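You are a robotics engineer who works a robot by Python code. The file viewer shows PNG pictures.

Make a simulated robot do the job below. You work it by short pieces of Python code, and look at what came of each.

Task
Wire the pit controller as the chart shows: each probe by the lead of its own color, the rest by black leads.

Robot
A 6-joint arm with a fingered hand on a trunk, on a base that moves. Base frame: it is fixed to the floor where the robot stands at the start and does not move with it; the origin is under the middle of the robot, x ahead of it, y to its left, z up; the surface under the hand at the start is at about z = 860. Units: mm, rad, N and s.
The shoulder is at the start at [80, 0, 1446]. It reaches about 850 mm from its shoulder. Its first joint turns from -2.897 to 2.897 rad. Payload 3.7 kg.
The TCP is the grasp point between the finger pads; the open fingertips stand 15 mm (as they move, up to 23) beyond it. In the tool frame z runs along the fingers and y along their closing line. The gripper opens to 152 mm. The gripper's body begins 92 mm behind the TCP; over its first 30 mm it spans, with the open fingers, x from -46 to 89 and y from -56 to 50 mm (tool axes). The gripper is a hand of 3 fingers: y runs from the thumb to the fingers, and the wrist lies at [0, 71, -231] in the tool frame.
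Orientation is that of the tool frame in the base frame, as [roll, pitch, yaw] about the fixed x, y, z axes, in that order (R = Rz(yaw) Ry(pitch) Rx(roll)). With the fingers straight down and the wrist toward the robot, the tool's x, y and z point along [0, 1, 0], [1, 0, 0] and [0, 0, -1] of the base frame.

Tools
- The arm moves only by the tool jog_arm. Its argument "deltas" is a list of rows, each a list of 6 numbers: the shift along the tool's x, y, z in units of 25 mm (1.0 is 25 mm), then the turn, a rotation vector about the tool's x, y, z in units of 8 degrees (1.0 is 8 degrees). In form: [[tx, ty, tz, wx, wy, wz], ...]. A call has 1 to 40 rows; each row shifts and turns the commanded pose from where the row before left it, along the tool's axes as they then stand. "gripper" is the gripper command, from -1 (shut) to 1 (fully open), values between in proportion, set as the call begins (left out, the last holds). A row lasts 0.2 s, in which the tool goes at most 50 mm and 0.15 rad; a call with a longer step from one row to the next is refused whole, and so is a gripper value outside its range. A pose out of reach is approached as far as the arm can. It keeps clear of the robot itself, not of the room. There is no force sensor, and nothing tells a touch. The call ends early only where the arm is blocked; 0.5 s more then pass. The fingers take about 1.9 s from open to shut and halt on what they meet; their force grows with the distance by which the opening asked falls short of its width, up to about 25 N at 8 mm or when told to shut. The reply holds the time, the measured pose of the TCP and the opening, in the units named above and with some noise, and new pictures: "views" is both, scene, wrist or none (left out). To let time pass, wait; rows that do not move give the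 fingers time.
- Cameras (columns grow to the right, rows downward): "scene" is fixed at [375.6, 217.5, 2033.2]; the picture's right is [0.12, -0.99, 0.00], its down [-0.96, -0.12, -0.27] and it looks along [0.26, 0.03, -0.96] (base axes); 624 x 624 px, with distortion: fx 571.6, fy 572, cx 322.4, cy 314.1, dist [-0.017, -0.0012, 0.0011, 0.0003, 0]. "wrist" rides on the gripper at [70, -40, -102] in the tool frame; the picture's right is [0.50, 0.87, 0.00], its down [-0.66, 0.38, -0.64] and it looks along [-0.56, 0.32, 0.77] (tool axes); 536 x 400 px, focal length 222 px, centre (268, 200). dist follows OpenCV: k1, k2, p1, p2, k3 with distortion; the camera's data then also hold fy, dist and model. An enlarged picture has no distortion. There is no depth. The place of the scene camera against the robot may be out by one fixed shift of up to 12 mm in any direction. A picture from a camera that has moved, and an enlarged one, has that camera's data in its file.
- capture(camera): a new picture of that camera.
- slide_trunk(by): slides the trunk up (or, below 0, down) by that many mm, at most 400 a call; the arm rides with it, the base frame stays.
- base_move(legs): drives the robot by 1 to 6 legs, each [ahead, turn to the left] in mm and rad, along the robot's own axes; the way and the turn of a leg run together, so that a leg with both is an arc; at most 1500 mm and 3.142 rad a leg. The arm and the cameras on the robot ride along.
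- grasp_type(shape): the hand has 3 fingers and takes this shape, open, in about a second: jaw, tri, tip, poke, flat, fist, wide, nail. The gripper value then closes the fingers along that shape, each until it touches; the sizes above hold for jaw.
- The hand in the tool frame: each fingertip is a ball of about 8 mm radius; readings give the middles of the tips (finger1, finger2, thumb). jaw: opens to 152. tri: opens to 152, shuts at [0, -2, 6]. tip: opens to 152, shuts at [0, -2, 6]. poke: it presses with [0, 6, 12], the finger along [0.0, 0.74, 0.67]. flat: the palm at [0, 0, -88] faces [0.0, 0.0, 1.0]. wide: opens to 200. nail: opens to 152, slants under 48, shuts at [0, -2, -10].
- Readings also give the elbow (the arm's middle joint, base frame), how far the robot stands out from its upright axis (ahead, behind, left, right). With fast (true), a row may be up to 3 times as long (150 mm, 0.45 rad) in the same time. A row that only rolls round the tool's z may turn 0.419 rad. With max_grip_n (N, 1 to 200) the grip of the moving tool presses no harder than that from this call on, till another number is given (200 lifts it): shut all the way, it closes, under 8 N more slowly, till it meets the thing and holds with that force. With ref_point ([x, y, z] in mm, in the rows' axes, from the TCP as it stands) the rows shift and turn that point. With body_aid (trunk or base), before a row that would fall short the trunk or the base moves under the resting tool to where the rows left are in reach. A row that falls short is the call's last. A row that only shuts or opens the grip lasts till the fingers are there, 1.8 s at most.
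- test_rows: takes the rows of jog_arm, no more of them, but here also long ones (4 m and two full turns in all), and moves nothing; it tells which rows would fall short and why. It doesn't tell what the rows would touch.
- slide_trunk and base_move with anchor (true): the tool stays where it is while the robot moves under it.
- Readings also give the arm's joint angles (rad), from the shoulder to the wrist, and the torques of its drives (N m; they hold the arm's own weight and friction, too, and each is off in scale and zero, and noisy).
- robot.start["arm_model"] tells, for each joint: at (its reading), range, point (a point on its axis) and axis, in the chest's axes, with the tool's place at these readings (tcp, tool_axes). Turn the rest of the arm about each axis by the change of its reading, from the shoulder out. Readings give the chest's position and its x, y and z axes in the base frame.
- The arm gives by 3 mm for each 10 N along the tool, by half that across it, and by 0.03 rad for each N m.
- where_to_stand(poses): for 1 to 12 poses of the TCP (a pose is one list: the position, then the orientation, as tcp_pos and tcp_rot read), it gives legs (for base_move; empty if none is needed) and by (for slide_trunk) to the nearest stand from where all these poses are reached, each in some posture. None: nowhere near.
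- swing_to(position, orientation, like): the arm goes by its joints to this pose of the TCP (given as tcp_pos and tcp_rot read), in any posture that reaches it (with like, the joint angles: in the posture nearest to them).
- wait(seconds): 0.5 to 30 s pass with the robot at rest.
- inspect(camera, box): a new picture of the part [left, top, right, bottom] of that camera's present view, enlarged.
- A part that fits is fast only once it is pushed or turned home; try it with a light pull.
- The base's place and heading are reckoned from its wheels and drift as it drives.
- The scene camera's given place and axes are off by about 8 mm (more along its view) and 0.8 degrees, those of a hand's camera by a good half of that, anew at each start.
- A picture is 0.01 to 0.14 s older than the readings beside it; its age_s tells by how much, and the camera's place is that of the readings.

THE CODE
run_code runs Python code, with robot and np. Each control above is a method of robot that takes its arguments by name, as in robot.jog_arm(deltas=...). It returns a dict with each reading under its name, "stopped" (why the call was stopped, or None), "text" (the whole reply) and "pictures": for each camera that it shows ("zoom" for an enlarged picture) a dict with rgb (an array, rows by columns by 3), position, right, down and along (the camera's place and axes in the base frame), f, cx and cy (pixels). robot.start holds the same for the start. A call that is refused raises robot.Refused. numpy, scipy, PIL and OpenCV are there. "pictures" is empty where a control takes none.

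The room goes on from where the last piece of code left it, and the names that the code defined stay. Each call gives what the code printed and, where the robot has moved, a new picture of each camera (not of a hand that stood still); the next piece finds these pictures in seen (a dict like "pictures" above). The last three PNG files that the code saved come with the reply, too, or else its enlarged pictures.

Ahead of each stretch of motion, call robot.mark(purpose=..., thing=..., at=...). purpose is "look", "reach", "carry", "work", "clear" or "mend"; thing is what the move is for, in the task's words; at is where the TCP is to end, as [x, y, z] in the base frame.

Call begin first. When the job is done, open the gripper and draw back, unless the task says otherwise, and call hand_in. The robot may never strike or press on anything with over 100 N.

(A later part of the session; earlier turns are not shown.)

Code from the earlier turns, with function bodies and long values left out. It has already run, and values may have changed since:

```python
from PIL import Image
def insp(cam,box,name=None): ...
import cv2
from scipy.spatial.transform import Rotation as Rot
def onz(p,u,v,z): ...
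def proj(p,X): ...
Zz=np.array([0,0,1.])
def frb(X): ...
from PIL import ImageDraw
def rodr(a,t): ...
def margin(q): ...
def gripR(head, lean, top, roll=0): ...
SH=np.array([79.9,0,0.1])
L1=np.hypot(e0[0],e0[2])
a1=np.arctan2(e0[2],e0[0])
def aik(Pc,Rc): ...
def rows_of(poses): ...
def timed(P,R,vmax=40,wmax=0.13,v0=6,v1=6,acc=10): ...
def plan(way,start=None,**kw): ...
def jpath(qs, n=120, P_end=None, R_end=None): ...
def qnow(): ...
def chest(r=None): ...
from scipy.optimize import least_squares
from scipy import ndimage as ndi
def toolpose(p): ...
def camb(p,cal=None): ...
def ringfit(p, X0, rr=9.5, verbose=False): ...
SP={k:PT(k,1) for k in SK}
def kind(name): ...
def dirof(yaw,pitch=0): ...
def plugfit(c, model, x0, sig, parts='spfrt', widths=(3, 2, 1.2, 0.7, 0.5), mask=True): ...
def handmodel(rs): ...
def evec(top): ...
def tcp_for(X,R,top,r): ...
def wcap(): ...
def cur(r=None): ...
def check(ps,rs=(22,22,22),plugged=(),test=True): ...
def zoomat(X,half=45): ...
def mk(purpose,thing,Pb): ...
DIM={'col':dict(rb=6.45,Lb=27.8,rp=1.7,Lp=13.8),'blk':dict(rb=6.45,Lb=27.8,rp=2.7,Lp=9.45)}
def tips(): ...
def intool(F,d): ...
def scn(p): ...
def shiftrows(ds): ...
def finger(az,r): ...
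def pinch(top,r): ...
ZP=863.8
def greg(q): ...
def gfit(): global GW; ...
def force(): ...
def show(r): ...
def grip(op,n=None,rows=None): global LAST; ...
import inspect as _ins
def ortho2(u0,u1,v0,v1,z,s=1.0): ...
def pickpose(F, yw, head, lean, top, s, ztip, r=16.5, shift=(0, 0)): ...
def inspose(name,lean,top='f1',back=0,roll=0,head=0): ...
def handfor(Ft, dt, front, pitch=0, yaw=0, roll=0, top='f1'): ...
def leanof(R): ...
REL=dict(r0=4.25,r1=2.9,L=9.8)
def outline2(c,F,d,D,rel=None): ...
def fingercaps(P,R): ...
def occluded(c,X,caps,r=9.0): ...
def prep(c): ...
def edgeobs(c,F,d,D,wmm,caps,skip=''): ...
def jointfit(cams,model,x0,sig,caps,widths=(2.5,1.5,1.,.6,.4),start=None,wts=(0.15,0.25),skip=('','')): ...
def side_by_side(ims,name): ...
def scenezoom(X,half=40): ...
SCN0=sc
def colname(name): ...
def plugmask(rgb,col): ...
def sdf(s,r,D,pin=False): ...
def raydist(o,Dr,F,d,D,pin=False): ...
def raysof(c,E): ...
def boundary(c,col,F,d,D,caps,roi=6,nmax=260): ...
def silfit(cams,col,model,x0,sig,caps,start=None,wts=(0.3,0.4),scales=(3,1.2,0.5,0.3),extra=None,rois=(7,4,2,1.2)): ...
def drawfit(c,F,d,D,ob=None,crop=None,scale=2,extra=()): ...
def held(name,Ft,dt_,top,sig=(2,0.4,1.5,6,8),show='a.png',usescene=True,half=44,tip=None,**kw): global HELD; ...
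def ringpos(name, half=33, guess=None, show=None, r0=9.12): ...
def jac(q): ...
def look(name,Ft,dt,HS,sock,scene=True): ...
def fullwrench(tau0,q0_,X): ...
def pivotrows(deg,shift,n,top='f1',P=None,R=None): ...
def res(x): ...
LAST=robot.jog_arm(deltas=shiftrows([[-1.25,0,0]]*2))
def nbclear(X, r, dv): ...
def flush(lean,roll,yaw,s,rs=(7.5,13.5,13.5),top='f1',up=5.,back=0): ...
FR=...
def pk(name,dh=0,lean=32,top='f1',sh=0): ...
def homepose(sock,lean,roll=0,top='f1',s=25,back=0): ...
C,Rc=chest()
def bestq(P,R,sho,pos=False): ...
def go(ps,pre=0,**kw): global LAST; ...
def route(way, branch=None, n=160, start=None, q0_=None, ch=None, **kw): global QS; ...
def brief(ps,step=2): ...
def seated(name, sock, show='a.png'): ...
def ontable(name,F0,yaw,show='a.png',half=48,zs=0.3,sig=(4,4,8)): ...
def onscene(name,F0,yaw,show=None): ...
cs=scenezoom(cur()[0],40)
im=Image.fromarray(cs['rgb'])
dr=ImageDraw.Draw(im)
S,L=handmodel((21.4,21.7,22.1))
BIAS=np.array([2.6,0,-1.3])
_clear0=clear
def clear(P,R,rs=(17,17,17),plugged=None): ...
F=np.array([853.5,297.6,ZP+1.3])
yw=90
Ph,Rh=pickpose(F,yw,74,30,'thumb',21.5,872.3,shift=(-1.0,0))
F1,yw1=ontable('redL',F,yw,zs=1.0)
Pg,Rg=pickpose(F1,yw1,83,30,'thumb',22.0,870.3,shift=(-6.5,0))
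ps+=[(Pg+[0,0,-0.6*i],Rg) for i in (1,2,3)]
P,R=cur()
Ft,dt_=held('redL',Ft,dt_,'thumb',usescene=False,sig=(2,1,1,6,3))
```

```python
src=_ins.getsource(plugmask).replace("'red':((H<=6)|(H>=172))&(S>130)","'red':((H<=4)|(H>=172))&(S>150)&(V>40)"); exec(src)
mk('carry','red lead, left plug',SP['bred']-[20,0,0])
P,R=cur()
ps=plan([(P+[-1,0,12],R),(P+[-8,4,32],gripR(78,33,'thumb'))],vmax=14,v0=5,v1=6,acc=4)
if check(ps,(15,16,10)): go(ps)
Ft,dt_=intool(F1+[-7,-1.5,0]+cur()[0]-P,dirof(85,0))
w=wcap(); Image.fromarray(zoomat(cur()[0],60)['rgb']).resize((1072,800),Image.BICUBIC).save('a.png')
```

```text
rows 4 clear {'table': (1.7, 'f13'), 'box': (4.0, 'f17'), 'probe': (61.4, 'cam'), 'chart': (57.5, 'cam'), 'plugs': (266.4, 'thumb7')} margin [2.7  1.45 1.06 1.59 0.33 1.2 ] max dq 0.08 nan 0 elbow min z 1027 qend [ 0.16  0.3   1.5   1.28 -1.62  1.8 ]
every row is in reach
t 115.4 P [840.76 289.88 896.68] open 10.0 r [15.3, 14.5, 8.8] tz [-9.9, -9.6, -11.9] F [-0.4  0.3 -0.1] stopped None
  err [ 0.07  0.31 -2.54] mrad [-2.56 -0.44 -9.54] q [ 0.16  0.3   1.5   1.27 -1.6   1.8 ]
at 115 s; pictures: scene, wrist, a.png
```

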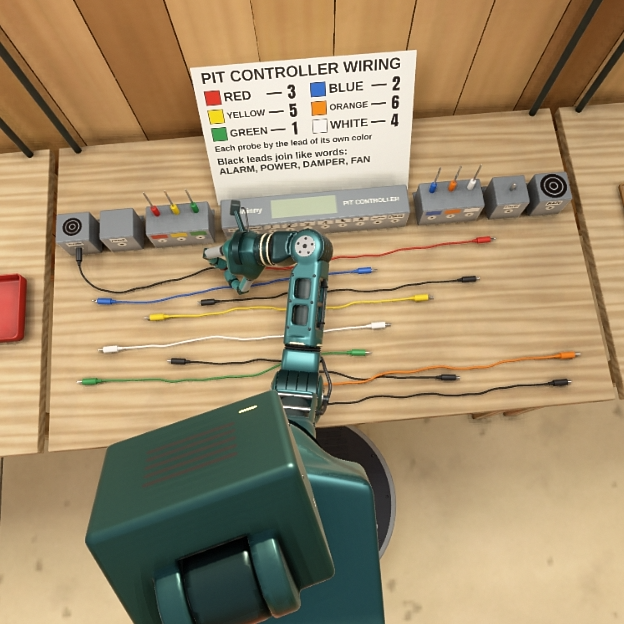

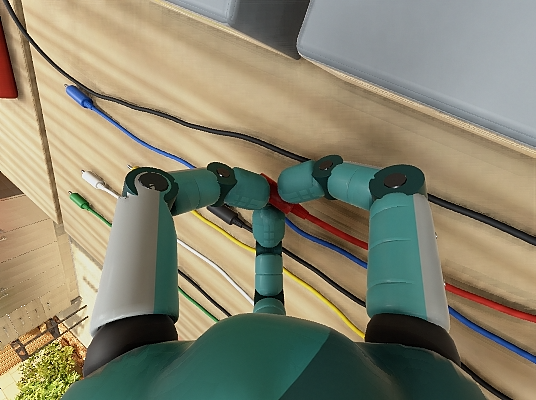

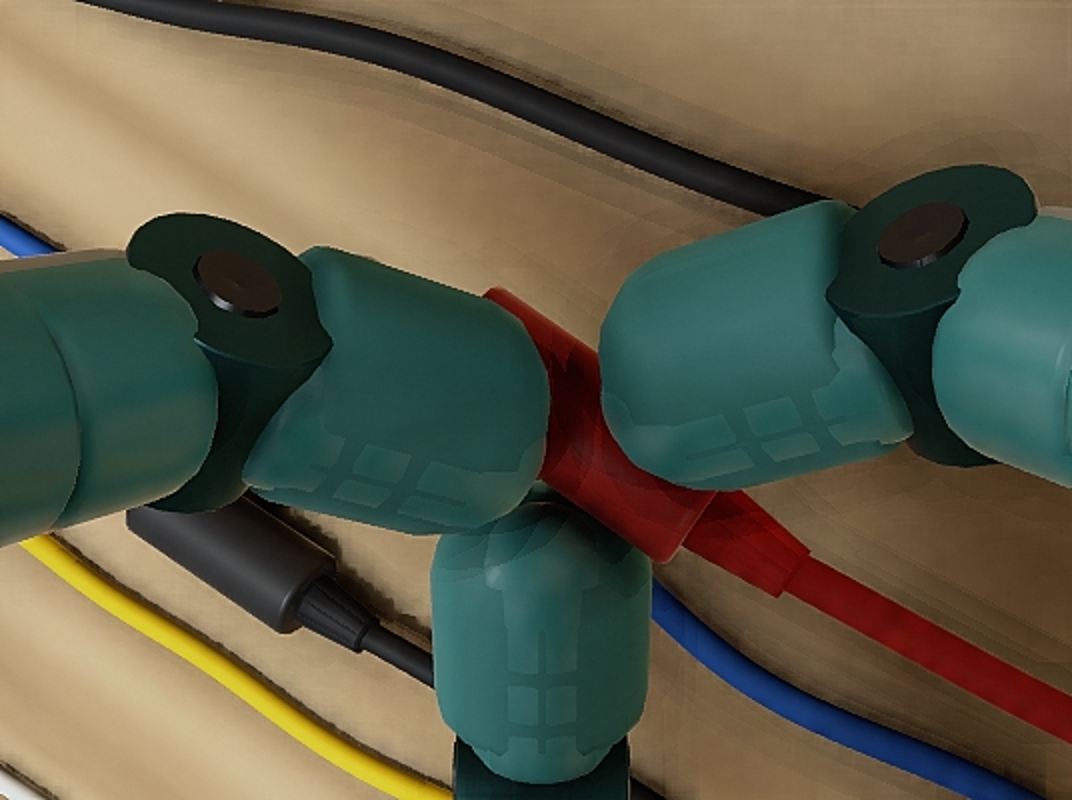

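```python
def boundary(c,col,F,d,D,caps,roi=6,nmax=260):
    m,teal=plugmask(c['rgb'],col); ms=ndi.gaussian_filter(m.astype(float),1.2); gy,gx=np.gradient(ms)
    E=np.vstack([k[:,0,:] for k in cv2.findContours(m.astype(np.uint8),cv2.RETR_LIST,cv2.CHAIN_APPROX_NONE)[0] if len(k)>25] or [np.zeros((0,2),int)])
    n=-np.c_[gx[E[:,1],E[:,0]],gy[E[:,1],E[:,0]]]; n/=np.linalg.norm(n,axis=1)[:,None]+1e-9; E=E+0.5+0.5*n; Hh,Ww=m.shape
    Dr=raysof(c,E); v,s=raydist(c['position'],Dr,F,d,D); k=(v<roi)&(s>-D['Lb']-REL['L']+2.5)&(E[:,0]>3)&(E[:,0]<Ww-3)&(E[:,1]>3)&(E[:,1]<Hh-3)
    E,n,Dr=E[k],n[k],Dr[k]; tl=np.zeros(len(E),bool)
    for o in (2,3.5,5,7): O=E+o*n; tl|=teal[np.clip(O[:,1].astype(int),0,Hh-1),np.clip(O[:,0].astype(int),0,Ww-1)]
    near=np.ones(len(E),bool)
    if len(caps) and np.linalg.norm(c['position']-F)<400:
        near=occluded(c,c['position']+Dr*400,[caps[0],caps[2]],r=11.0)
    true=~tl|~near
    st=max(1,len(E)//nmax); return E[::st],Dr[::st],true[::st]
def held(name,Ft,dt_,top,sig=(2,0.6,1.0,6,8),show='a.png',usescene=False,half=44,pts=None,edge=True,**kw):
    P,R=cur(); F0=P+R@Ft; d0=R@dt_; T=tips(); caps=fingercaps(P,R)
    side=[T[i] for i,nm in enumerate(('f1','f2','thumb')) if nm!=top]; pc=np.mean(side,0)
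    lat=R@np.cross(evec(top),[0,0,1.]); lat-=(lat@d0)*d0; lat/=np.linalg.norm(lat)
    up=np.cross(d0,lat); s=(F0-pc)@d0; A=pc-5.5*up+1.0*(R@evec('f2'))@lat*lat
    cams=[prep(camb(zoomat(F0-10*d0,half)))]+([prep(scenezoom(F0))] if usescene else [])
    def m(x,i=0):
        y,p=np.radians(x[3]),np.radians(x[4]); d=np.cos(p)*(np.cos(y)*d0+np.sin(y)*lat)+np.sin(p)*up
        return A+x[1]*lat+x[2]*up+(s+x[0])*d+(np.r_[x[5:7],0] if i else 0),d,DIM[kind(name)]
    sg=np.r_[sig,2,2]; x,info=silfit(cams,colname(name),m,np.zeros(7),sg,caps,**kw); x1=x.copy()
    if edge: x,i2=jointfit(cams,m,np.zeros(7),sg,[caps[0],caps[2]],widths=(1.,.6,.4),start=x)
    F,d,D=m(x); dtl=R.T@d
    print(name,'sil',x1[:5],'edge',x[:5],'sd',(i2 if edge else info)['sd'][:5],'inl',info['inl'],info['n'],(i2['inl'],i2['n']) if edge else '')
    print('   s',round(s+x[0],1),'yaw',round(np.degrees(np.arctan2(d[1],d[0])),1),'pitch',round(np.degrees(np.arcsin(d[2])),1),'th_rel',round(np.degrees(np.arctan2(dtl[2],dtl@evec(top))),1),'yaw_rel',round(np.degrees(np.arcsin(dtl@np.cross(evec(top),[0,0,1.]))),1))
    if show: side_by_side([drawfit(c,*m(x,i),ob=info['ob'][i],crop=(800,720) if i==0 else (400,720)) for i,c in enumerate(cams)],show)
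    global HELD; HELD=dict(x=x,cams=cams,F=F,d=d,P=P,R=R)
    return R.T@(F-P),R.T@d
Ft1,dt1=held('redL',Ft,dt_,'thumb'); print(Ft1,dt1)
def nominal(top,th=45,s=24,yawrel=0):
    e=evec(top); l=np.cross(e,[0,0,1.]); z=np.array([0,0,1.]); t=np.radians(th); y=np.radians(yawrel)
    d=np.cos(y)*(np.cos(t)*e+np.sin(t)*z)+np.sin(y)*l; up=np.sin(t)*e-np.cos(t)*z
    return -7.2*e-10.5*z-5.5*up+s*d,d
Fn,dn=nominal('thumb',42,24,6)
Pa,Ra=handfor(Fn,dn,SP['bred']-(13.8+12)*dirof(0,7),7,top='thumb'); print(Pa,leanof(Ra))
ps=route([(np.array([812,355,908.]),None),(Pa+[-22,-6,1],Ra),(Pa,Ra)],branch={1:1,2:1},vmax=30,v0=6,v1=4,acc=6); brief(ps); print(QS[::16]); check(ps,(15,14.5,9))
```

```text
redL sil [ 1.11  0.91 -4.51  3.7  -3.44] edge [ 0.31 -0.66 -2.02  1.42 -1.19] sd [0.1  0.25 0.41 0.47 0.82] inl [234] [300] ([42, 0], [44])
   s 22.8 yaw 86.4 pitch -1.2 th_rel 34.1 yaw_rel 9.0
[-3.56 -6.38  9.15] [-0.16 -0.82  0.55]
[874.92 417.76 895.01] 49.0
[(841, 290, 897, 33), (839, 292, 897, 35), (834, 297, 899, 40), (828, 306, 901, 47), (820, 319, 904, 52), (813, 340, 907, 54), (814, 369, 907, 53), (841, 403, 898, 50), (868, 416, 895, 49)]
[[ 0.16  0.29  1.51  1.27 -1.6   1.8 ]
 [ 0.11 -0.07  1.82  1.37 -1.04  1.71]
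 [-0.09 -0.23  1.9   1.45 -0.55  1.63]
 [-0.31 -0.28  1.91  1.51 -0.14  1.58]
 [-0.52 -0.27  1.9   1.56  0.19  1.53]
 [-0.67 -0.22  1.87  1.59  0.46  1.5 ]
 [-0.77 -0.16  1.83  1.62  0.67  1.49]
 [-0.84 -0.09  1.76  1.64  0.81  1.48]
 [-0.87 -0.01  1.68  1.65  0.91  1.47]
 [-0.87  0.07  1.59  1.65  0.95  1.47]]
rows 17 clear {'table': (21.7, 'f13'), 'box': (16.5, 'thumb3'), 'probe': (56.7, 'thumb3'), 'chart': (70.6, 'cam'), 'plugs': (113.8, 'f27')} margin [1.99 0.88 0.65 1.21 0.01 1.2 ] max dq 0.31 nan 0 elbow min z 1000 qend [-0.83  0.17  1.46  1.64  0.92  1.49]
every row is in reach
at 115 s; pictures: scene, wrist, a.png
```

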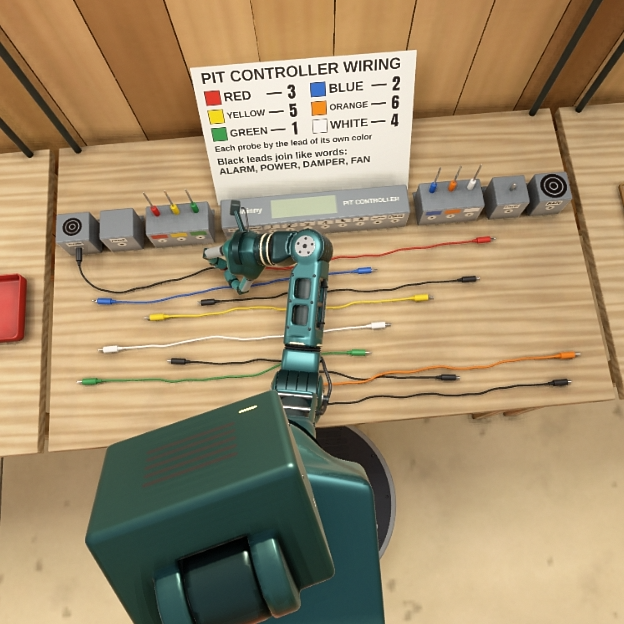

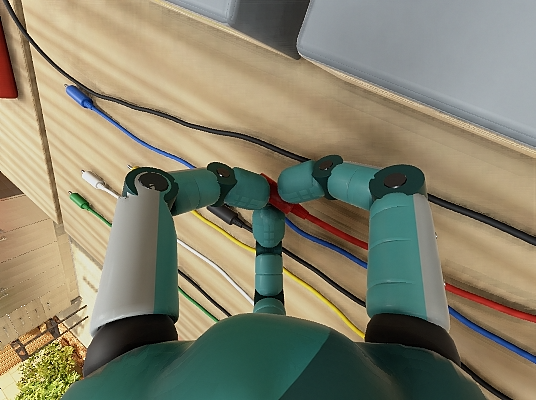

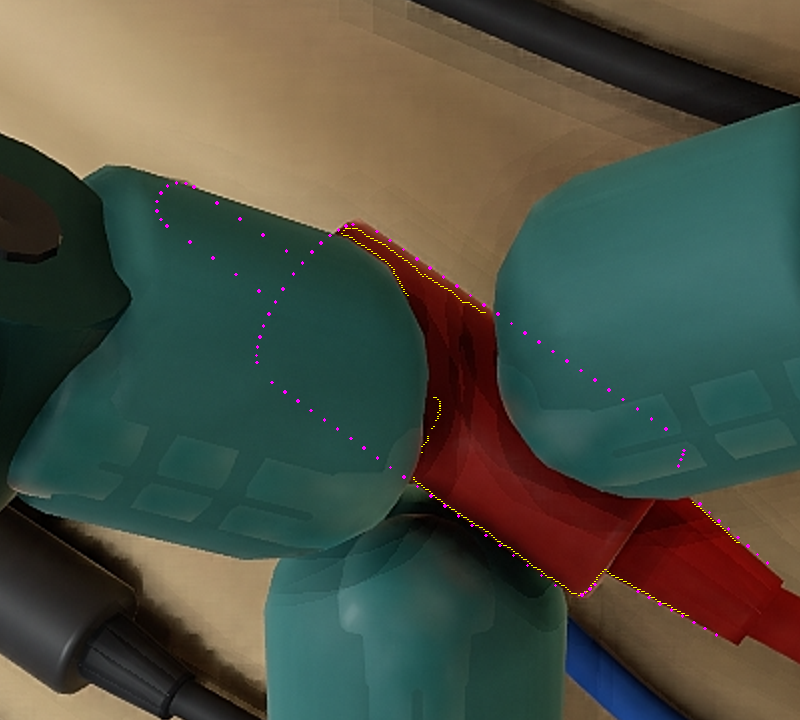

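```python
Fn,dn=nominal('thumb',40,24,7)
Pa,Ra=handfor(Fn,dn,SP['bred']-(13.8+14)*dirof(0,8)-BIAS*0,8,top='thumb'); print(Pa,leanof(Ra))
ps=route([(np.array([815,350,910.]),gripR(28,27,'thumb')),(Pa+[-22,-8,2],gripR(-3,43,'thumb')),(Pa,Ra)],branch={0:-1,1:-1,2:-1},vmax=30,wmax=0.12,v0=6,v1=4,acc=6); brief(ps); print(QS[::16]); ok=check(ps,(15,14.5,9))
print([round(np.degrees(np.arctan2(*(p[1]@dt1)[1::-1]))) for p in ps[::2]])
```

```text
[872.9  417.56 893.63] 47.9
[(841, 290, 897, 33), (839, 294, 898, 30), (834, 304, 900, 25), (828, 316, 903, 23), (822, 330, 907, 24), (815, 350, 910, 27), (815, 358, 910, 28), (815, 362, 910, 33), (816, 365, 909, 40), (816, 368, 909, 47), (816, 370, 909, 54), (817, 371, 909, 61), (817, 373, 908, 68), (818, 374, 908, 74), (818, 376, 908, 80), (819, 377, 907, 84), (820, 378, 907, 88), (820, 379, 907, 90), (821, 380, 906, 90), (822, 381, 906, 89), (824, 383, 905, 87), (825, 384, 904, 83), (826, 385, 904, 78), (828, 387, 903, 73), (830, 388, 903, 67), (832, 390, 902, 61), (834, 392, 901, 54), (836, 394, 900, 48), (839, 397, 899, 44), (843, 401, 898, 41), (847, 406, 897, 41), (858, 413, 895, 45), (873, 418, 894, 48)]
[[ 0.16  0.29  1.51  1.27 -1.6   1.8 ]
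 [-0.14  0.05  1.99  0.6  -1.09  2.64]
 [-0.39 -0.04  2.07  0.14 -0.87  2.96]
 [-0.6  -0.04  2.03 -0.12 -0.87  2.67]
 [-0.77 -0.06  1.9  -0.31 -0.87  2.05]
 [-0.79 -0.14  1.79 -0.44 -0.87  1.2 ]
 [-0.65 -0.18  1.8  -0.57 -0.87  0.27]
 [-0.56 -0.15  1.87 -0.7  -0.88 -0.63]
 [-0.61 -0.06  1.88 -0.86 -0.89 -1.36]
 [-0.75  0.04  1.77 -1.1  -0.89 -1.81]]
rows 64 clear {'table': (-43.2, 'cam'), 'box': (17.9, 'thumb3'), 'probe': (58.2, 'thumb3'), 'chart': (70.6, 'cam'), 'plugs': (113.7, 'f27')} margin [2.02 0.97 0.5  1.39 0.4  0.04] max dq 0.21 nan 0 elbow min z 1000 qend [-0.84  0.17  1.46 -1.48 -0.94 -1.66]
every row is in reach
[86, 82, 73, 60, 47, 37, 40, 43, 46, 48, 49, 49, 47, 43, 36, 26, 14, 2, -8, -16, -20, -22, -23, -22, -20, -17, -14, -9, -5, 0, 4, 5, 2]
at 115 s; pictures: scene, wrist
```

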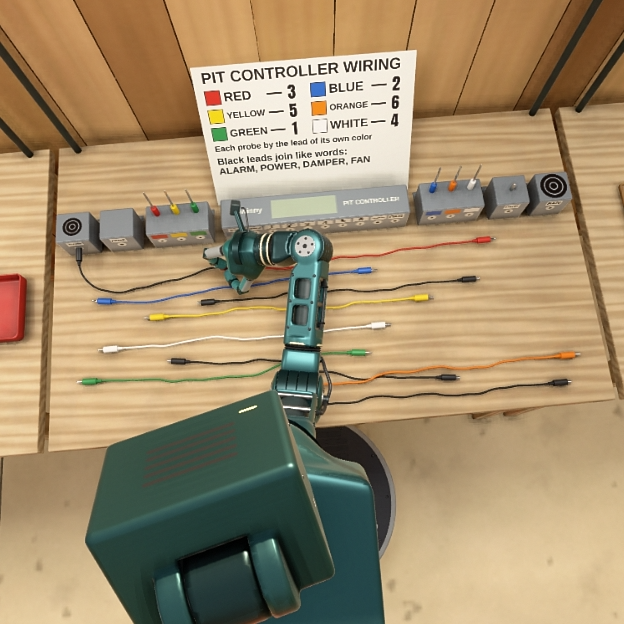

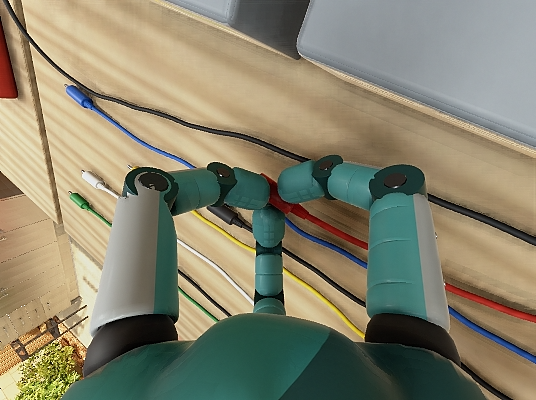

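```python
def marg(q,sho,hd=None):
    zel=sho[2]+L1*np.sin(q[1]+a1)
    return min(margin(q)[[1,3,4,5]].min(),(q[2]-0.3)*0.7,2.56-q[2],abs(q[4])-0.1,(zel-950)/100)
def jobm(nm,sk,top,sho,roll=0,yaws=(-8,2),dh=5,detail=False):
    Cc=np.array(sho,float)-Rc@SH; ik=lambda P,R:aik(Rc.T@(P-Cc),Rc.T@R); ms=[]
    if nm:
        P,R=pk(nm,dh,30,top); s=[q for q in ik(P,R) if q[4]<0]
        if not s: return (-1,-1)
        qp=s[0]; mp=marg(qp,sho)
    else: qp=np.array([0,0,0,1.3,-1.6,1.8]); mp=1
    for yw_ in yaws:
        for lean,back in ((46,20),(56,5),(64,0)):
            R=gripR(yw_,lean,top,roll); P=tcp_for(SP[sk]-[25+back,0,-5],R,top,13.5); s=ik(P,R)
            if not s: return (mp,-1)
            s=[q for q in s if abs(q[3]-qp[3])+abs(q[5]-qp[5])<np.pi] if top=='thumb' else [q for q in s if q[4]<0]
            ms.append(max([marg(q,sho) for q in s] or [-1]))
    return (mp,min(ms))
C,Rc=chest()
FR['redR']=(866,-130,-90)
jobs=[(None,'bred','thumb',0,(-10,-4)),('yelL','byel','thumb',28,(-6,2)),('grL','bgr','thumb',28,(-6,2)),('k3L','bPOWER','thumb',0,(-6,2)),('blueL','c2','thumb',0,(-6,2)),('whL','c4','thumb',28,(-6,2)),('k1R','cALARM','f1',0,(-2,6)),('redR','c3','f1',28,(-2,6)),('grR','c1','f1',28,(-2,6)),('k3R','cPOWER','f1',28,(-2,6))]
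print('      '+'  '.join((j[1]).ljust(8) for j in jobs))
for sho in [(su,sv,sz) for su,sv in ((340,183),(345,215),(380,248),(340,260),(380,300),(340,300)) for sz in (1300,1340,1380)]:
    print(sho,' | '.join('%3d %3d'%tuple(np.clip(np.round(100*np.array(jobm(j[0],j[1],j[2],sho,j[3],j[4]))),-9,99)) for j in jobs))
```

```text
bred      byel      bgr       bPOWER    c2        c4        cALARM    c3        c1        cPOWER  
(340, 183, 1300)  99   3 |  41  15 |  21  16 |   8  -9 |  62  -9 |  32  10 |  65  25 |  55  16 |   8  26 |  14  24
(340, 183, 1340)  99  -6 |  67   8 |  59  18 |  48  -9 |  50  -9 |  70  -3 |  64  43 |  45  22 |  43  32 |  46  38
(340, 183, 1380)  99  -9 |  63  -3 |  75   6 |  76  -9 |  33   0 |  71  -9 |  53  55 |  30  30 |  55  39 |  60  45
(345, 215, 1300)  99   9 |  37  15 |  15  -9 |   7   0 |  64  -9 |  25  16 |  70  23 |  50  11 |   8  20 |  19  25
(345, 215, 1340)  99   2 |  59  16 |  54  12 |  47  -9 |  58  -9 |  64  19 |  65  38 |  38  18 |  45  26 |  45  32
(345, 215, 1380)  99  -9 |  65   6 |  82  -1 |  66  -9 |  44  -9 |  78   6 |  54  50 |  20  26 |  57  33 |  58  39
(380, 248, 1300)  99  10 |  23   9 |   8  -9 |   7   4 |  40   7 |  14  13 |  61  15 |  56   1 |   7  10 |  22  16
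(380, 248, 1340)  99   7 |  50  16 |  47  -9 |  47  -3 |  76   7 |  52  34 |  76  29 |  46   8 |  40  15 |  40  21
(380, 248, 1380)  99  -2 |  56   9 |  83  -7 |  54  -9 |  64   3 |  83  29 |  68  41 |  31  16 |  53  22 |  53  27
(340, 260, 1300)  99  19 |  37   8 |  11  -9 |   8  10 |  58   7 |  22  24 |  69  23 |  30   9 |  11  15 |  31  20
(340, 260, 1340)  99  13 |  49  11 |  50  -9 |  46   2 |  63   9 |  60  32 |  60  33 |   8  19 |  49  22 |  47  26
(340, 260, 1380)  99   1 |  54  -4 |  90  -9 |  51  -9 |  49   2 |  78  20 |  49  45 |  -9  -9 |  65  30 |  60  33
(380, 300, 1300)  99  10 |  23  -9 |   7  -9 |   7  12 |  35  10 |  11  20 |  64  12 |  37  -2 |  10   3 |  31   8
(380, 300, 1340)  99  20 |  37  -9 |  47  -9 |  30   9 |  73  23 |  50  46 |  73  23 |  22   7 |  48   9 |  43  13
(380, 300, 1380)  99  11 |  42  -9 |  75  -9 |  35  -1 |  69  23 |  69  36 |  63  34 |  -9  -9 |  62  17 |  56  20
(340, 300, 1300)  99  18 |  35  -9 |   9  -9 |   9  19 |  53  17 |  19  32 |  65  19 |  -9  -9 |  14  11 |  37  15
(340, 300, 1340)  99  22 |  40  -9 |  48  -9 |  33  12 |  66  19 |  58  42 |  56  29 |  -9  -9 |  51  19 |  49  21
(340, 300, 1380)  99  11 |  45  -9 |  86  -9 |  38  -2 |  54  18 |  67  12 |  44  40 |  -9  -9 |  68  16 |  62  30
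at 115 s; pictures: none, as the robot has not moved
```

```python
C,Rc=chest(); P,R=cur()
for qq in ([1.9,0.3,1.5,1.27,-1.6,1.8],[2.25,0.3,1.5,1.27,-1.6,1.8],[2.2,-0.15,1.9,1.3,-0.5,1.8],[2.2,-0.3,2.2,0.5,-1.5,1.2]):
    ps=timed(*jpath([qnow(),np.array(qq)]),vmax=150,wmax=0.4,v0=150,v1=150)
    print(qq,robot.test_rows(deltas=rows_of(ps))['text'].split('\n')[0])
print(LAST['stands out'],LAST['robot x, y, heading'])
cs=scn(insp('scene',[250,380,450,580],'a.png'))
for z in (300,600,857,1100): print(z,onz(SCN0,367,478,z),onz(SCN0,385,620,z))
```

```text
[1.9, 0.3, 1.5, 1.27, -1.6, 1.8] every row is in reach
[2.25, 0.3, 1.5, 1.27, -1.6, 1.8] would fall short: row 7 (row 7: the arm would meet the robot's body; short by 12.0 mm and 0.035 rad; the last pose is in reach with the trunk moved by 100.0 mm; with body_aid the robot looks for a place from which the rows are in reach)
[2.2, -0.15, 1.9, 1.3, -0.5, 1.8] every row is in reach
[2.2, -0.3, 2.2, 0.5, -1.5, 1.2] every row is in reach
[596.0, 268.0, 304.0, 304.0] [276.7, 250.2, 0.208]
300 [383.35   0.97 300.  ] [  7.67  -7.11 300.  ]
600 [389.24  21.92 600.  ] [ 79.38  15.25 600.  ]
857 [394.29  39.86 857.  ] [140.81  34.41 857.  ]
1100 [ 399.06   56.82 1100.  ] [ 198.9    52.52 1100.  ]
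at 115 s; pictures: scene, wrist, a.png
```

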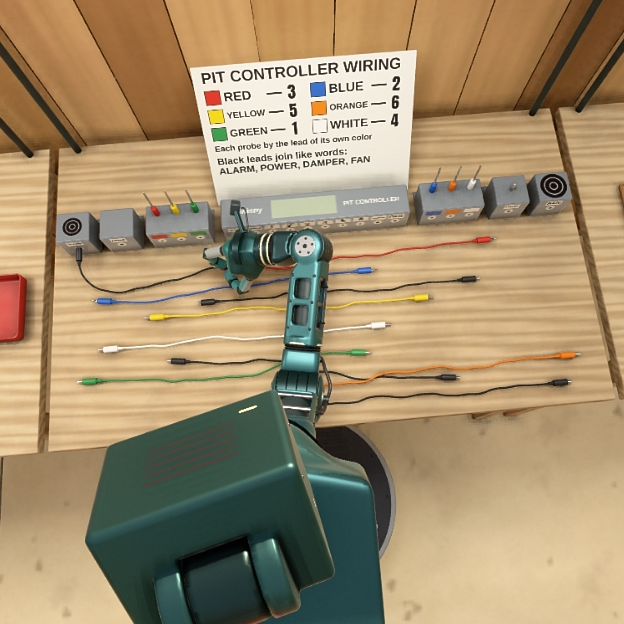

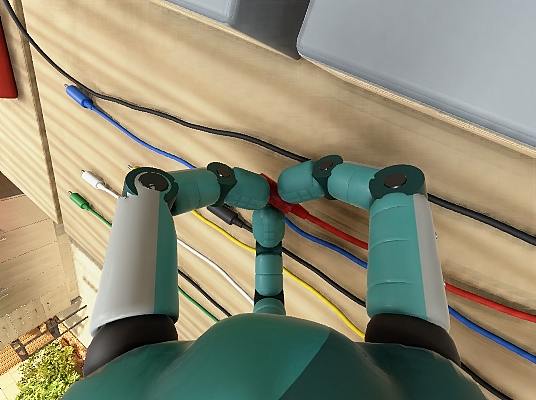

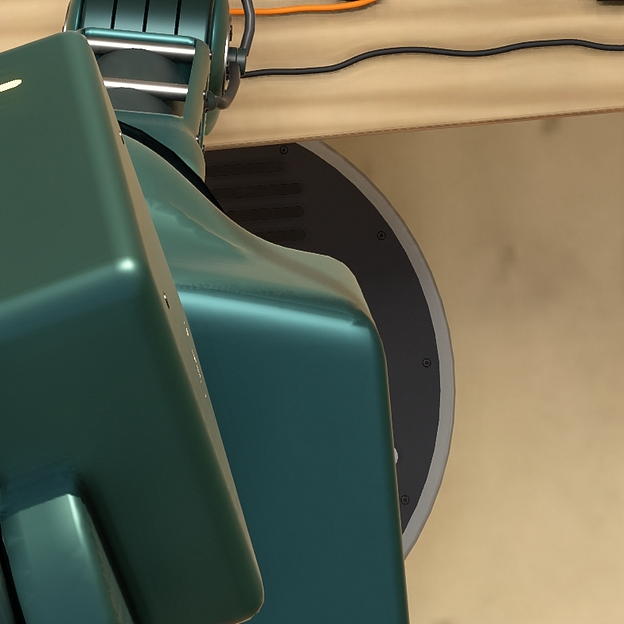

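```python
def arc(a,t,C=None):
    C0,Rc=chest(); psi=np.arctan2(Rc[1,0],Rc[0,0]); C0=C0.copy() if C is None else C
    d=a*(np.sinc(t/2/np.pi)); c=C0+d*np.array([np.cos(psi+t/2),np.sin(psi+t/2),0]); R2=rodr(Zz,t)@Rc
    return c,R2,c+R2@SH
for a,t in ((-30,1.05),(-45,1.2),(-20,1.15),(-60,1.3)):
  for dz in (0,-25):
    c,R2,sho=arc(a,t); sho=sho+[0,0,dz]
    print(a,t,np.round(c),np.round(sho),' | '.join('%3d %3d'%tuple(np.clip(np.round(100*np.array(jobm(j[0],j[1],j[2],sho,j[3],j[4]))),-9,99)) for j in jobs))
```

```text
-30 1.05 [ 307.  169. 1343.] [ 348.  238. 1343.]  99   6 |  54  15 |  54   8 |  50  -5 |  62  -9 |  63  28 |  65  36 |  30  17 |  48  23 |  46  28
-30 1.05 [ 307.  169. 1343.] [ 348.  238. 1318.]  99  11 |  51  22 |  29  -9 |  25   1 |  69  -9 |  39  25 |  70  29 |  39  12 |  26  19 |  37  25
-45 1.2 [ 296.  160. 1343.] [ 327.  234. 1343.]  99   6 |  56  13 |  58   7 |  51  -9 |  52  -9 |  70  20 |  55  40 |  11  23 |  51  28 |  49  33
-45 1.2 [ 296.  160. 1343.] [ 327.  234. 1318.]  99  12 |  52  20 |  33  -9 |  27   1 |  60  -9 |  46  22 |  61  33 |  26  17 |  27  24 |  40  29
-20 1.15 [ 316.  173. 1343.] [ 350.  245. 1343.]  99   8 |  52  13 |  53  -9 |  50  -3 |  64  -9 |  62  30 |  65  35 |  28  16 |  48  22 |  46  27
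-20 1.15 [ 316.  173. 1343.] [ 350.  245. 1318.]  99  13 |  49  20 |  29  -9 |  25   3 |  70   2 |  38  27 |  70  28 |  37  11 |  26  18 |  37  23
-60 1.3 [ 287.  150. 1343.] [ 310.  227. 1343.]  99   4 |  58  13 |  62   5 |  53  -9 |  42  -9 |  77  11 |  46  43 |  -9  -9 |  53  32 |  51  37
-60 1.3 [ 287.  150. 1343.] [ 310.  227. 1318.]  99  10 |  55  19 |  38   8 |  29  -3 |  51  -9 |  53  19 |  53  36 |  10  22 |  29  28 |  42  33
at 115 s; pictures: none, as the robot has not moved
```

```python
P,R=cur()
LAST=robot.base_move(legs=[[-25,1.12]],anchor=True); print(LAST['text']); show(LAST)
P2,R2=cur(); print(P2-P,Rot.from_matrix(R2@R.T).as_rotvec()*1000); C,Rc=chest(); print(C,C+Rc@SH)
```

```text
clock: 125.1
tcp_pos: [752.4, 475.3, 897.1]
tcp_rot: [-2.565, -0.003, 0.025]
opening: 10.0
shape: nail
fingertips: [[12.7, 8.5, -9.9], [-12.2, 7.8, -9.6], [0.1, -8.8, -11.9]]
joint angles: [1.384, 0.564, 0.0, 1.059, 1.278, -1.656, 1.597]
joint torques: [-0.35, 13.76, -0.06, 4.56, 1.07, -0.16, -0.17]
elbow: [496.6, 302.2, 1073.2]
trunk travel left (down, up): [-703.0, 137.0]
robot x, y, heading: [266.9, 239.0, 1.337]
stands out: [386.0, 268.0, 304.0, 522.0]
chest position: [263.1, 237.2, 1343.0]
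chest axes: [[0.2341, 0.9722, -0.0001], [-0.9722, 0.2341, 0.0003], [0.0003, 0.0, 1.0]]
t 125.1 P [842.11 292.5  897.47] open 10.0 r [15.3, 14.5, 8.8] tz [-9.9, -9.6, -11.9] F [ 0.1 -0.1  0. ] stopped None
[1.35 2.62 0.79] [ 1.01 -2.27 14.32]
[ 310.12  171.21 1343.  ] [ 345.99  242.6  1343.09]
at 125 s; pictures: scene, wrist
```

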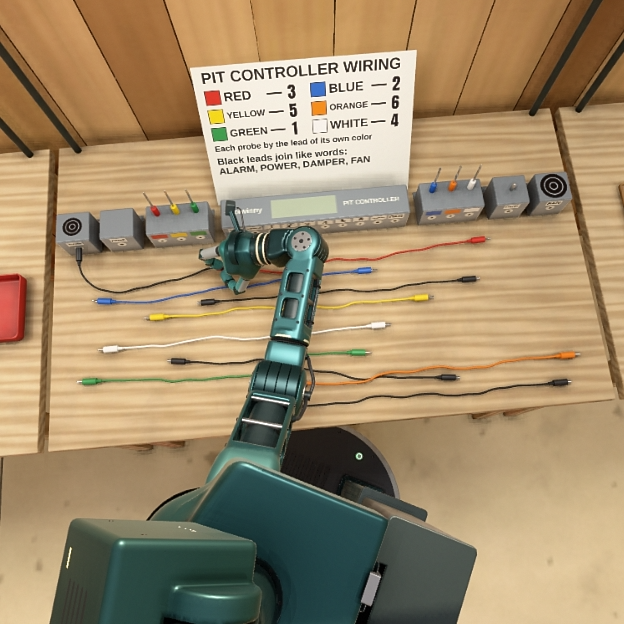

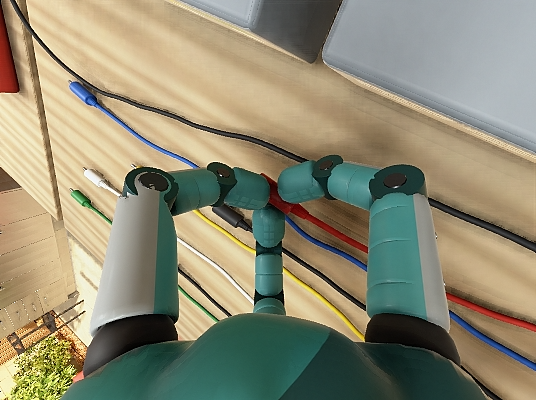

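```python
ODO=dict(R=np.eye(3),t=np.zeros(3))
_toolpose0=toolpose; _chest0=chest
def toolpose(p):
    P,R=_toolpose0(p); return ODO['R']@P+ODO['t'],ODO['R']@R
def chest(r=None):
    C,Rc=_chest0(r); return ODO['R']@C+ODO['t'],ODO['R']@Rc
def mk(purpose,thing,Pb): robot.mark(purpose=purpose,thing=thing,at=[float(x) for x in frb(ODO['R'].T@(np.array(Pb,float)-ODO['t']))])
def odofix(d,psi,about):
    M=rodr(Zz,psi); ODO['t']=M@(ODO['t']-about)+about+np.array(d,float); ODO['R']=M@ODO['R']
    print('ODO yaw',round(np.degrees(np.arctan2(ODO['R'][1,0],ODO['R'][0,0])),2),'shift at centre',ODO['R']@[850,100,0]+ODO['t']-[850,100,0])
print(np.abs(scn(insp('scene',[0,0,624,624]))['position']-SCN0['position']).max())
c=camb(insp('wrist',[0,0,536,400])); im=Image.fromarray(c['rgb']).resize((1072,800),Image.BICUBIC); dr=ImageDraw.Draw(im)
SF={}
for nm in ('blueL','whL','grL','yelL'):
    SF[nm]=onscene(nm,FR[nm][:2],FR[nm][2]); q=proj(c,SF[nm][0])*2; dr.line([q[0]-7,q[1],q[0]+7,q[1]],fill=(255,0,255));dr.line([q[0],q[1]-7,q[0],q[1]+7],fill=(255,0,255))
im.save('a.png')
```

```text
0.09741230746764984
blueL scene [802.82 565.36  82.86] [473] [315] edge [802.91 565.29  82.67] 67 67
whL scene [697.46 552.72  88.71] [505] [196] edge [696.51 551.44  90.02] 67 65
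grL scene [633.44 593.51  88.81] [497] [293] edge [633.83 593.36  88.25] 67 66
yelL scene [756.33 455.23  89.21] [485] [478] edge [756.18 455.07  89.21] 67 67
at 125 s; pictures: a.png
```

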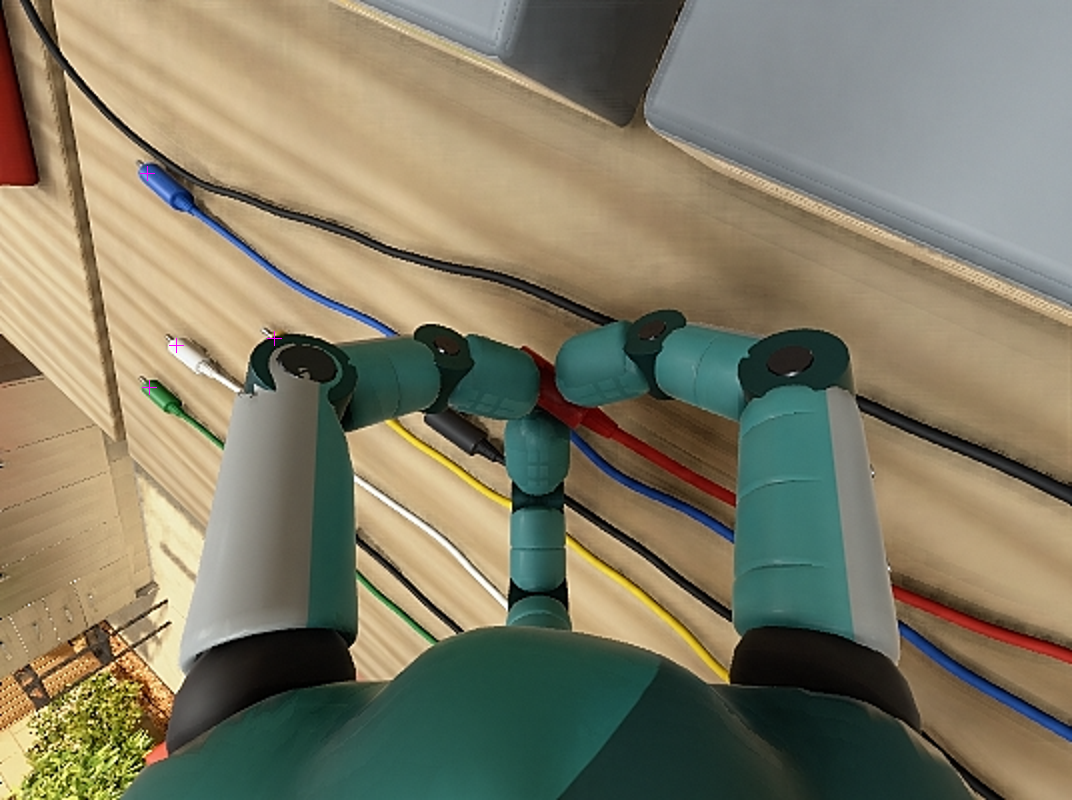

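```python
for nm in ('blueL','whL','grL'):
    f,y=ontable(nm,SF[nm][0][:2]+[-2,5],SF[nm][1],show=None,zs=0.01,half=33,sig=(6,10,2)); print('   off',f-SF[nm][0])
cs=scenezoom(cur()[0],40); im=Image.fromarray(cs['rgb']); dr=ImageDraw.Draw(im); P,R=cur(); S,L=handmodel((15.3,14.5,8.8))
for s_,l in zip(S,L):
    if l[-1] in '037':
        q=proj(cs,P+R@s_[:3]); r=s_[3]*cs['f']/1150; dr.ellipse([q[0]-r,q[1]-r,q[0]+r,q[1]+r],outline=(255,0,255))
im.save('a.png')
```

```text
blueL sil [804.22 561.04  82.44 863.8 ] [363] [239] edge [804.46 561.07  81.71 863.8 ] 66 63
   off [ 1.55 -4.22 -0.  ]
whL sil [692.06 556.68  91.46 863.8 ] [275] [79] edge [693.53 555.45  90.32 863.8 ] 29 27
   off [-2.98  4.01 -0.  ]
grL sil [636.78 589.86  87.77 863.8 ] [391] [127] edge [636.56 590.52  87.01 863.8 ] 67 66
   off [ 2.73 -2.85 -0.  ]
at 125 s; pictures: a.png
```

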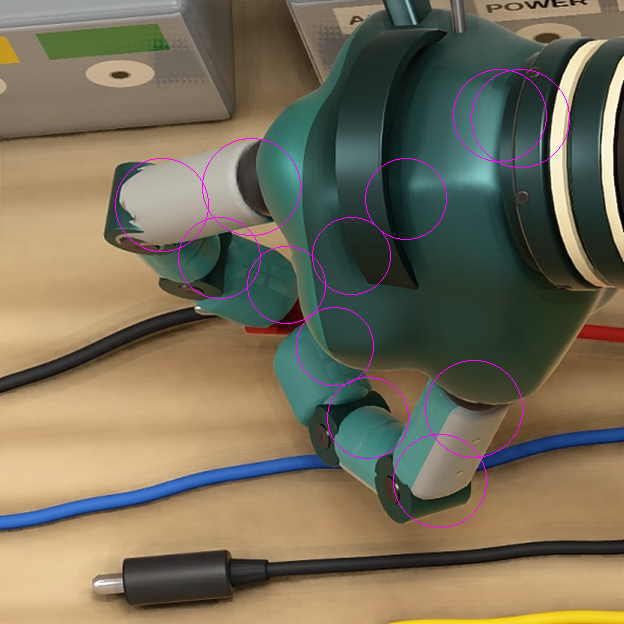

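```python
odofix([-1.7,0.8,0],0.011,np.array([310,171,0.]))
BIAS=np.zeros(3)
Fn,dn=nominal('thumb',40,24,7)
Pa,Ra=handfor(Fn,dn,SP['bred']-(13.8+14)*dirof(0,8),8,top='thumb'); print(Pa,leanof(Ra))
ps=route([(np.array([815,355,908.]),None),(Pa+[-20,-5,1],Ra),(Pa,Ra)],branch={1:1,2:1},vmax=26,wmax=0.11,v0=6,v1=4,acc=6); brief(ps); print(QS[::20]); ok=check(ps,(15,14.5,9))
for lean in (56,64):
    R_=gripR(-8,lean,'thumb'); print(lean,[np.round(q,2) for q in aik(chest()[1].T@(tcp_for(SP['bred']-[25,0,-5],R_,'thumb',13.5)-chest()[0]),chest()[1].T@R_) if q[4]>0])
```

```text
ODO yaw 0.63 shift at centre [-0.95  6.74  0.  ]
[872.9  417.56 893.63] 47.9
[(839, 299, 897, 33), (838, 301, 898, 34), (835, 304, 899, 39), (830, 310, 901, 44), (826, 318, 903, 50), (821, 327, 905, 53), (817, 341, 907, 54), (815, 359, 908, 54), (825, 386, 902, 51), (854, 413, 894, 48), (873, 418, 894, 48)]
[[ 1.38  0.57  1.05  1.28 -1.66  1.59]
 [ 1.33  0.08  1.63  1.43 -1.04  1.54]
 [ 1.15 -0.08  1.74  1.54 -0.52  1.49]
 [ 0.94 -0.13  1.77  1.62 -0.1   1.46]
 [ 0.77 -0.11  1.76  1.67  0.22  1.44]
 [ 0.65 -0.05  1.72  1.7   0.46  1.43]
 [ 0.57  0.02  1.65  1.71  0.62  1.43]
 [ 0.54  0.1   1.56  1.72  0.7   1.43]]
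rows 20 clear {'table': (21.9, 'f13'), 'box': (20.5, 'thumb3'), 'probe': (60.8, 'thumb3'), 'chart': (74.3, 'cam'), 'plugs': (114.6, 'f27')} margin [1.47 1.02 0.79 1.15 0.25 1.41] max dq 0.22 nan 0 elbow min z 1000 qend [0.55 0.21 1.41 1.69 0.69 1.46]
every row is in reach
56 [array([0.56, 0.28, 1.23, 1.34, 0.72, 1.79])]
64 [array([0.54, 0.29, 1.09, 1.03, 0.83, 2.09])]
at 125 s; pictures: scene, wrist
```

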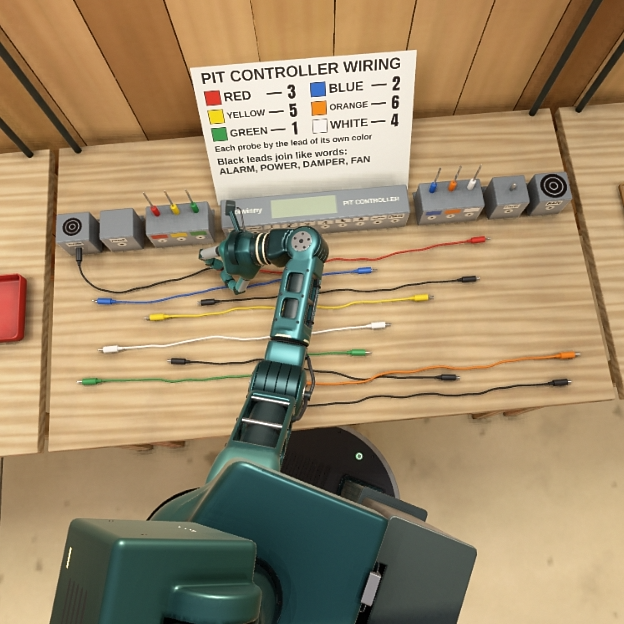

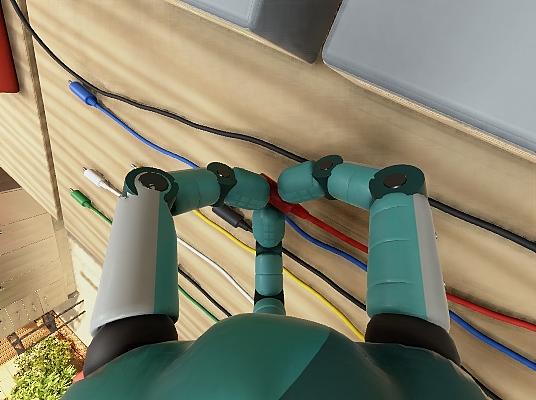

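```python
mk('carry','red lead, left plug',Pa); go(ps,max_grip_n=18)
Ft2,dt2=held('redL',Fn,dn,'thumb',usescene=True); print(Ft2,dt2)
HS=ringpos('bred',show='b.png')
```

```text
t 129.7 P [871.35 419.03 893.49] open 5.8 r [15.0, 14.9, 1.4] tz [-10.2, -8.7, -16.7] F [ 3.   0.5 -1.5] stopped None
  err [-1.56  1.48 -0.14] mrad [-0.34  2.8   2.04] q [0.55 0.21 1.41 1.7  0.69 1.46]
redL sil [ 0.58  0.39 -4.12 -4.06 18.27] edge [-0.23 -0.73 -2.35 -2.11 13.52] sd [0.16 0.22 0.39 0.35 0.56] inl [201, 2] [313, 5] ([43, 13], [48, 14])
   s 23.6 yaw -2.1 pitch 21.4 th_rel 26.4 yaw_rel 4.8
[-2.17 -8.01  7.17] [-0.08 -0.89  0.44]
bred plane off [ 0.    5.02 -2.2 ] r 9.375 inl 120 scaled off [-2.73  3.07  0.55]
at 132 s; pictures: scene, wrist, a.png, b.png
```

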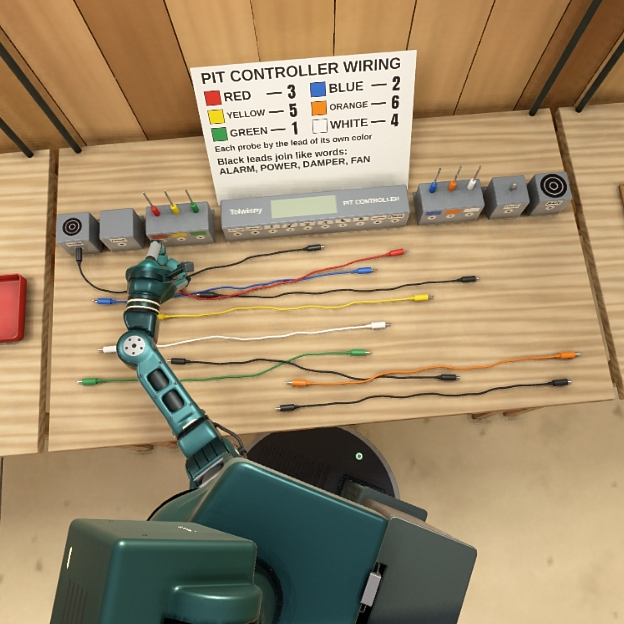

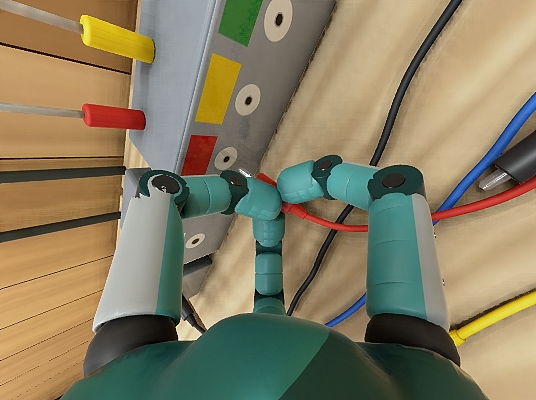

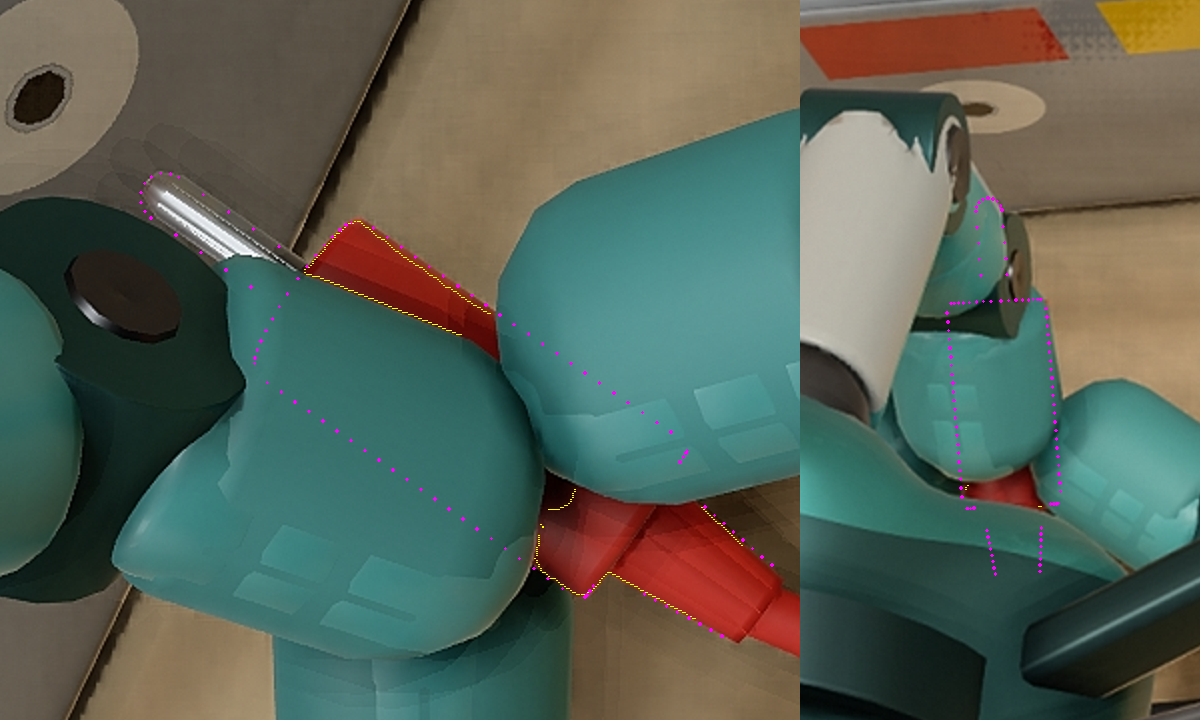

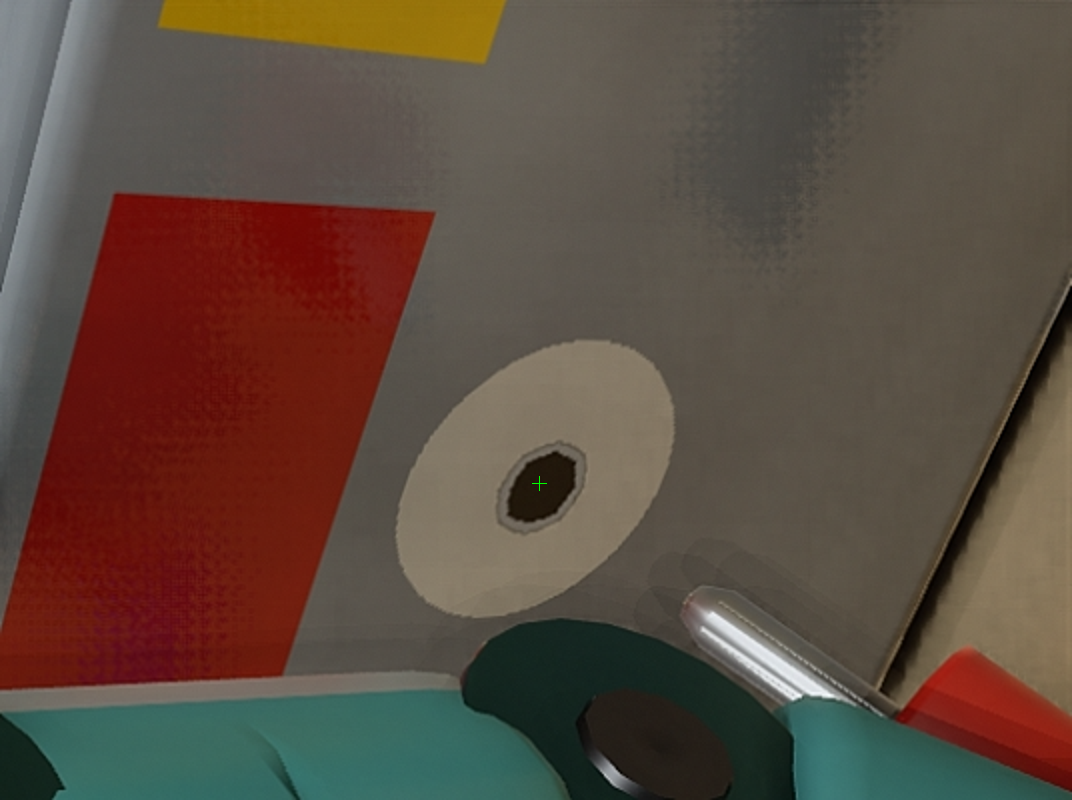

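```python
def ringraw(name,off=(0,0,0),half=33):
    X0=SP[name]+np.r_[0,off[1],off[2]]; z=zoomat(X0,half); c=camb(z); best=None
    for dv,dz in ((0,0),(-2.5,0),(2.5,0),(0,-2.5),(0,2.5),(-2.5,-2.5),(2.5,2.5),(-2.5,2.5),(2.5,-2.5),(5,0),(-5,0)):
        try: X,rr,inl=ringfit(c,X0+np.array([0,dv,dz]),9.25)
        except Exception: continue
        if abs(rr-9.25)<.6 and (best is None or inl>best[2]): best=(X,rr,inl)
        if best and best[2]>100: break
    return None if best is None else dict(c=c,X=best[0],rr=best[1],inl=best[2],name=name)
def rings(names,off=(0,0,0),r0=9.12,rs=0.04):
    ob=[o for o in (ringraw(n,off) for n in names) if o and o['inl']>=55]; ref=SP[names[0]]
    def res(x):
        out=[]
        for o in ob:
            H=ref+x[:3]+rodr(Zz,x[3]/1000)@(SP[o['name']]-ref); c=o['c']; w=o['X']-c['position']; L=np.linalg.norm(w); w/=L; v=H-c['position']
            out+=list((v-(v@w)*w)/0.2)+[(o['rr']*(v@w)/L-r0)/(rs*120/o['inl'])]
        return np.r_[out,x[3]/8,x[:3]/6]
    s=least_squares(res,np.zeros(4)); x=s.x; sd=np.sqrt(np.diag(np.linalg.inv(s.jac.T@s.jac)))
    rr=[round(o['rr']*np.linalg.norm(ref+x[:3]+SP[o['name']]-ref-o['c']['position'])/np.linalg.norm(o['X']-o['c']['position']),3) for o in ob]
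    print('rings',[(o['name'],int(o['inl'])) for o in ob],'off',x,'sd',sd,'radii',np.array(rr))
    o=ob[0]; H=ref+x[:3]
    if o['name']==names[0]: w=o['X']-o['c']['position']; w/=np.linalg.norm(w); H=o['c']['position']+w*((H-o['c']['position'])@w)
    return H
rings(['bred','byel','bgr'],(0,5,-2),rs=5); HS=rings(['bred','byel','bgr'],(0,5,-2))
P,R=cur(); F=P+R@Ft2; d=R@dt2; print('tip-hole',F+13.8*d-HS)
```

```text
rings [('bred', 120), ('byel', 120), ('bgr', 94)] off [-2.9   2.93  0.75  1.76] sd [0.39 0.16 0.38 4.19] radii [9.11 9.09 9.08]
rings [('bred', 120), ('byel', 120), ('bgr', 93)] off [-2.74  2.98  0.58  2.21] sd [0.27 0.13 0.24 4.06] radii [9.12 9.11 9.09]
tip-hole [-14.64  -2.75   1.89]
at 136 s; pictures: 856_zoom.png, 858_zoom.png, 860_zoom.png
```

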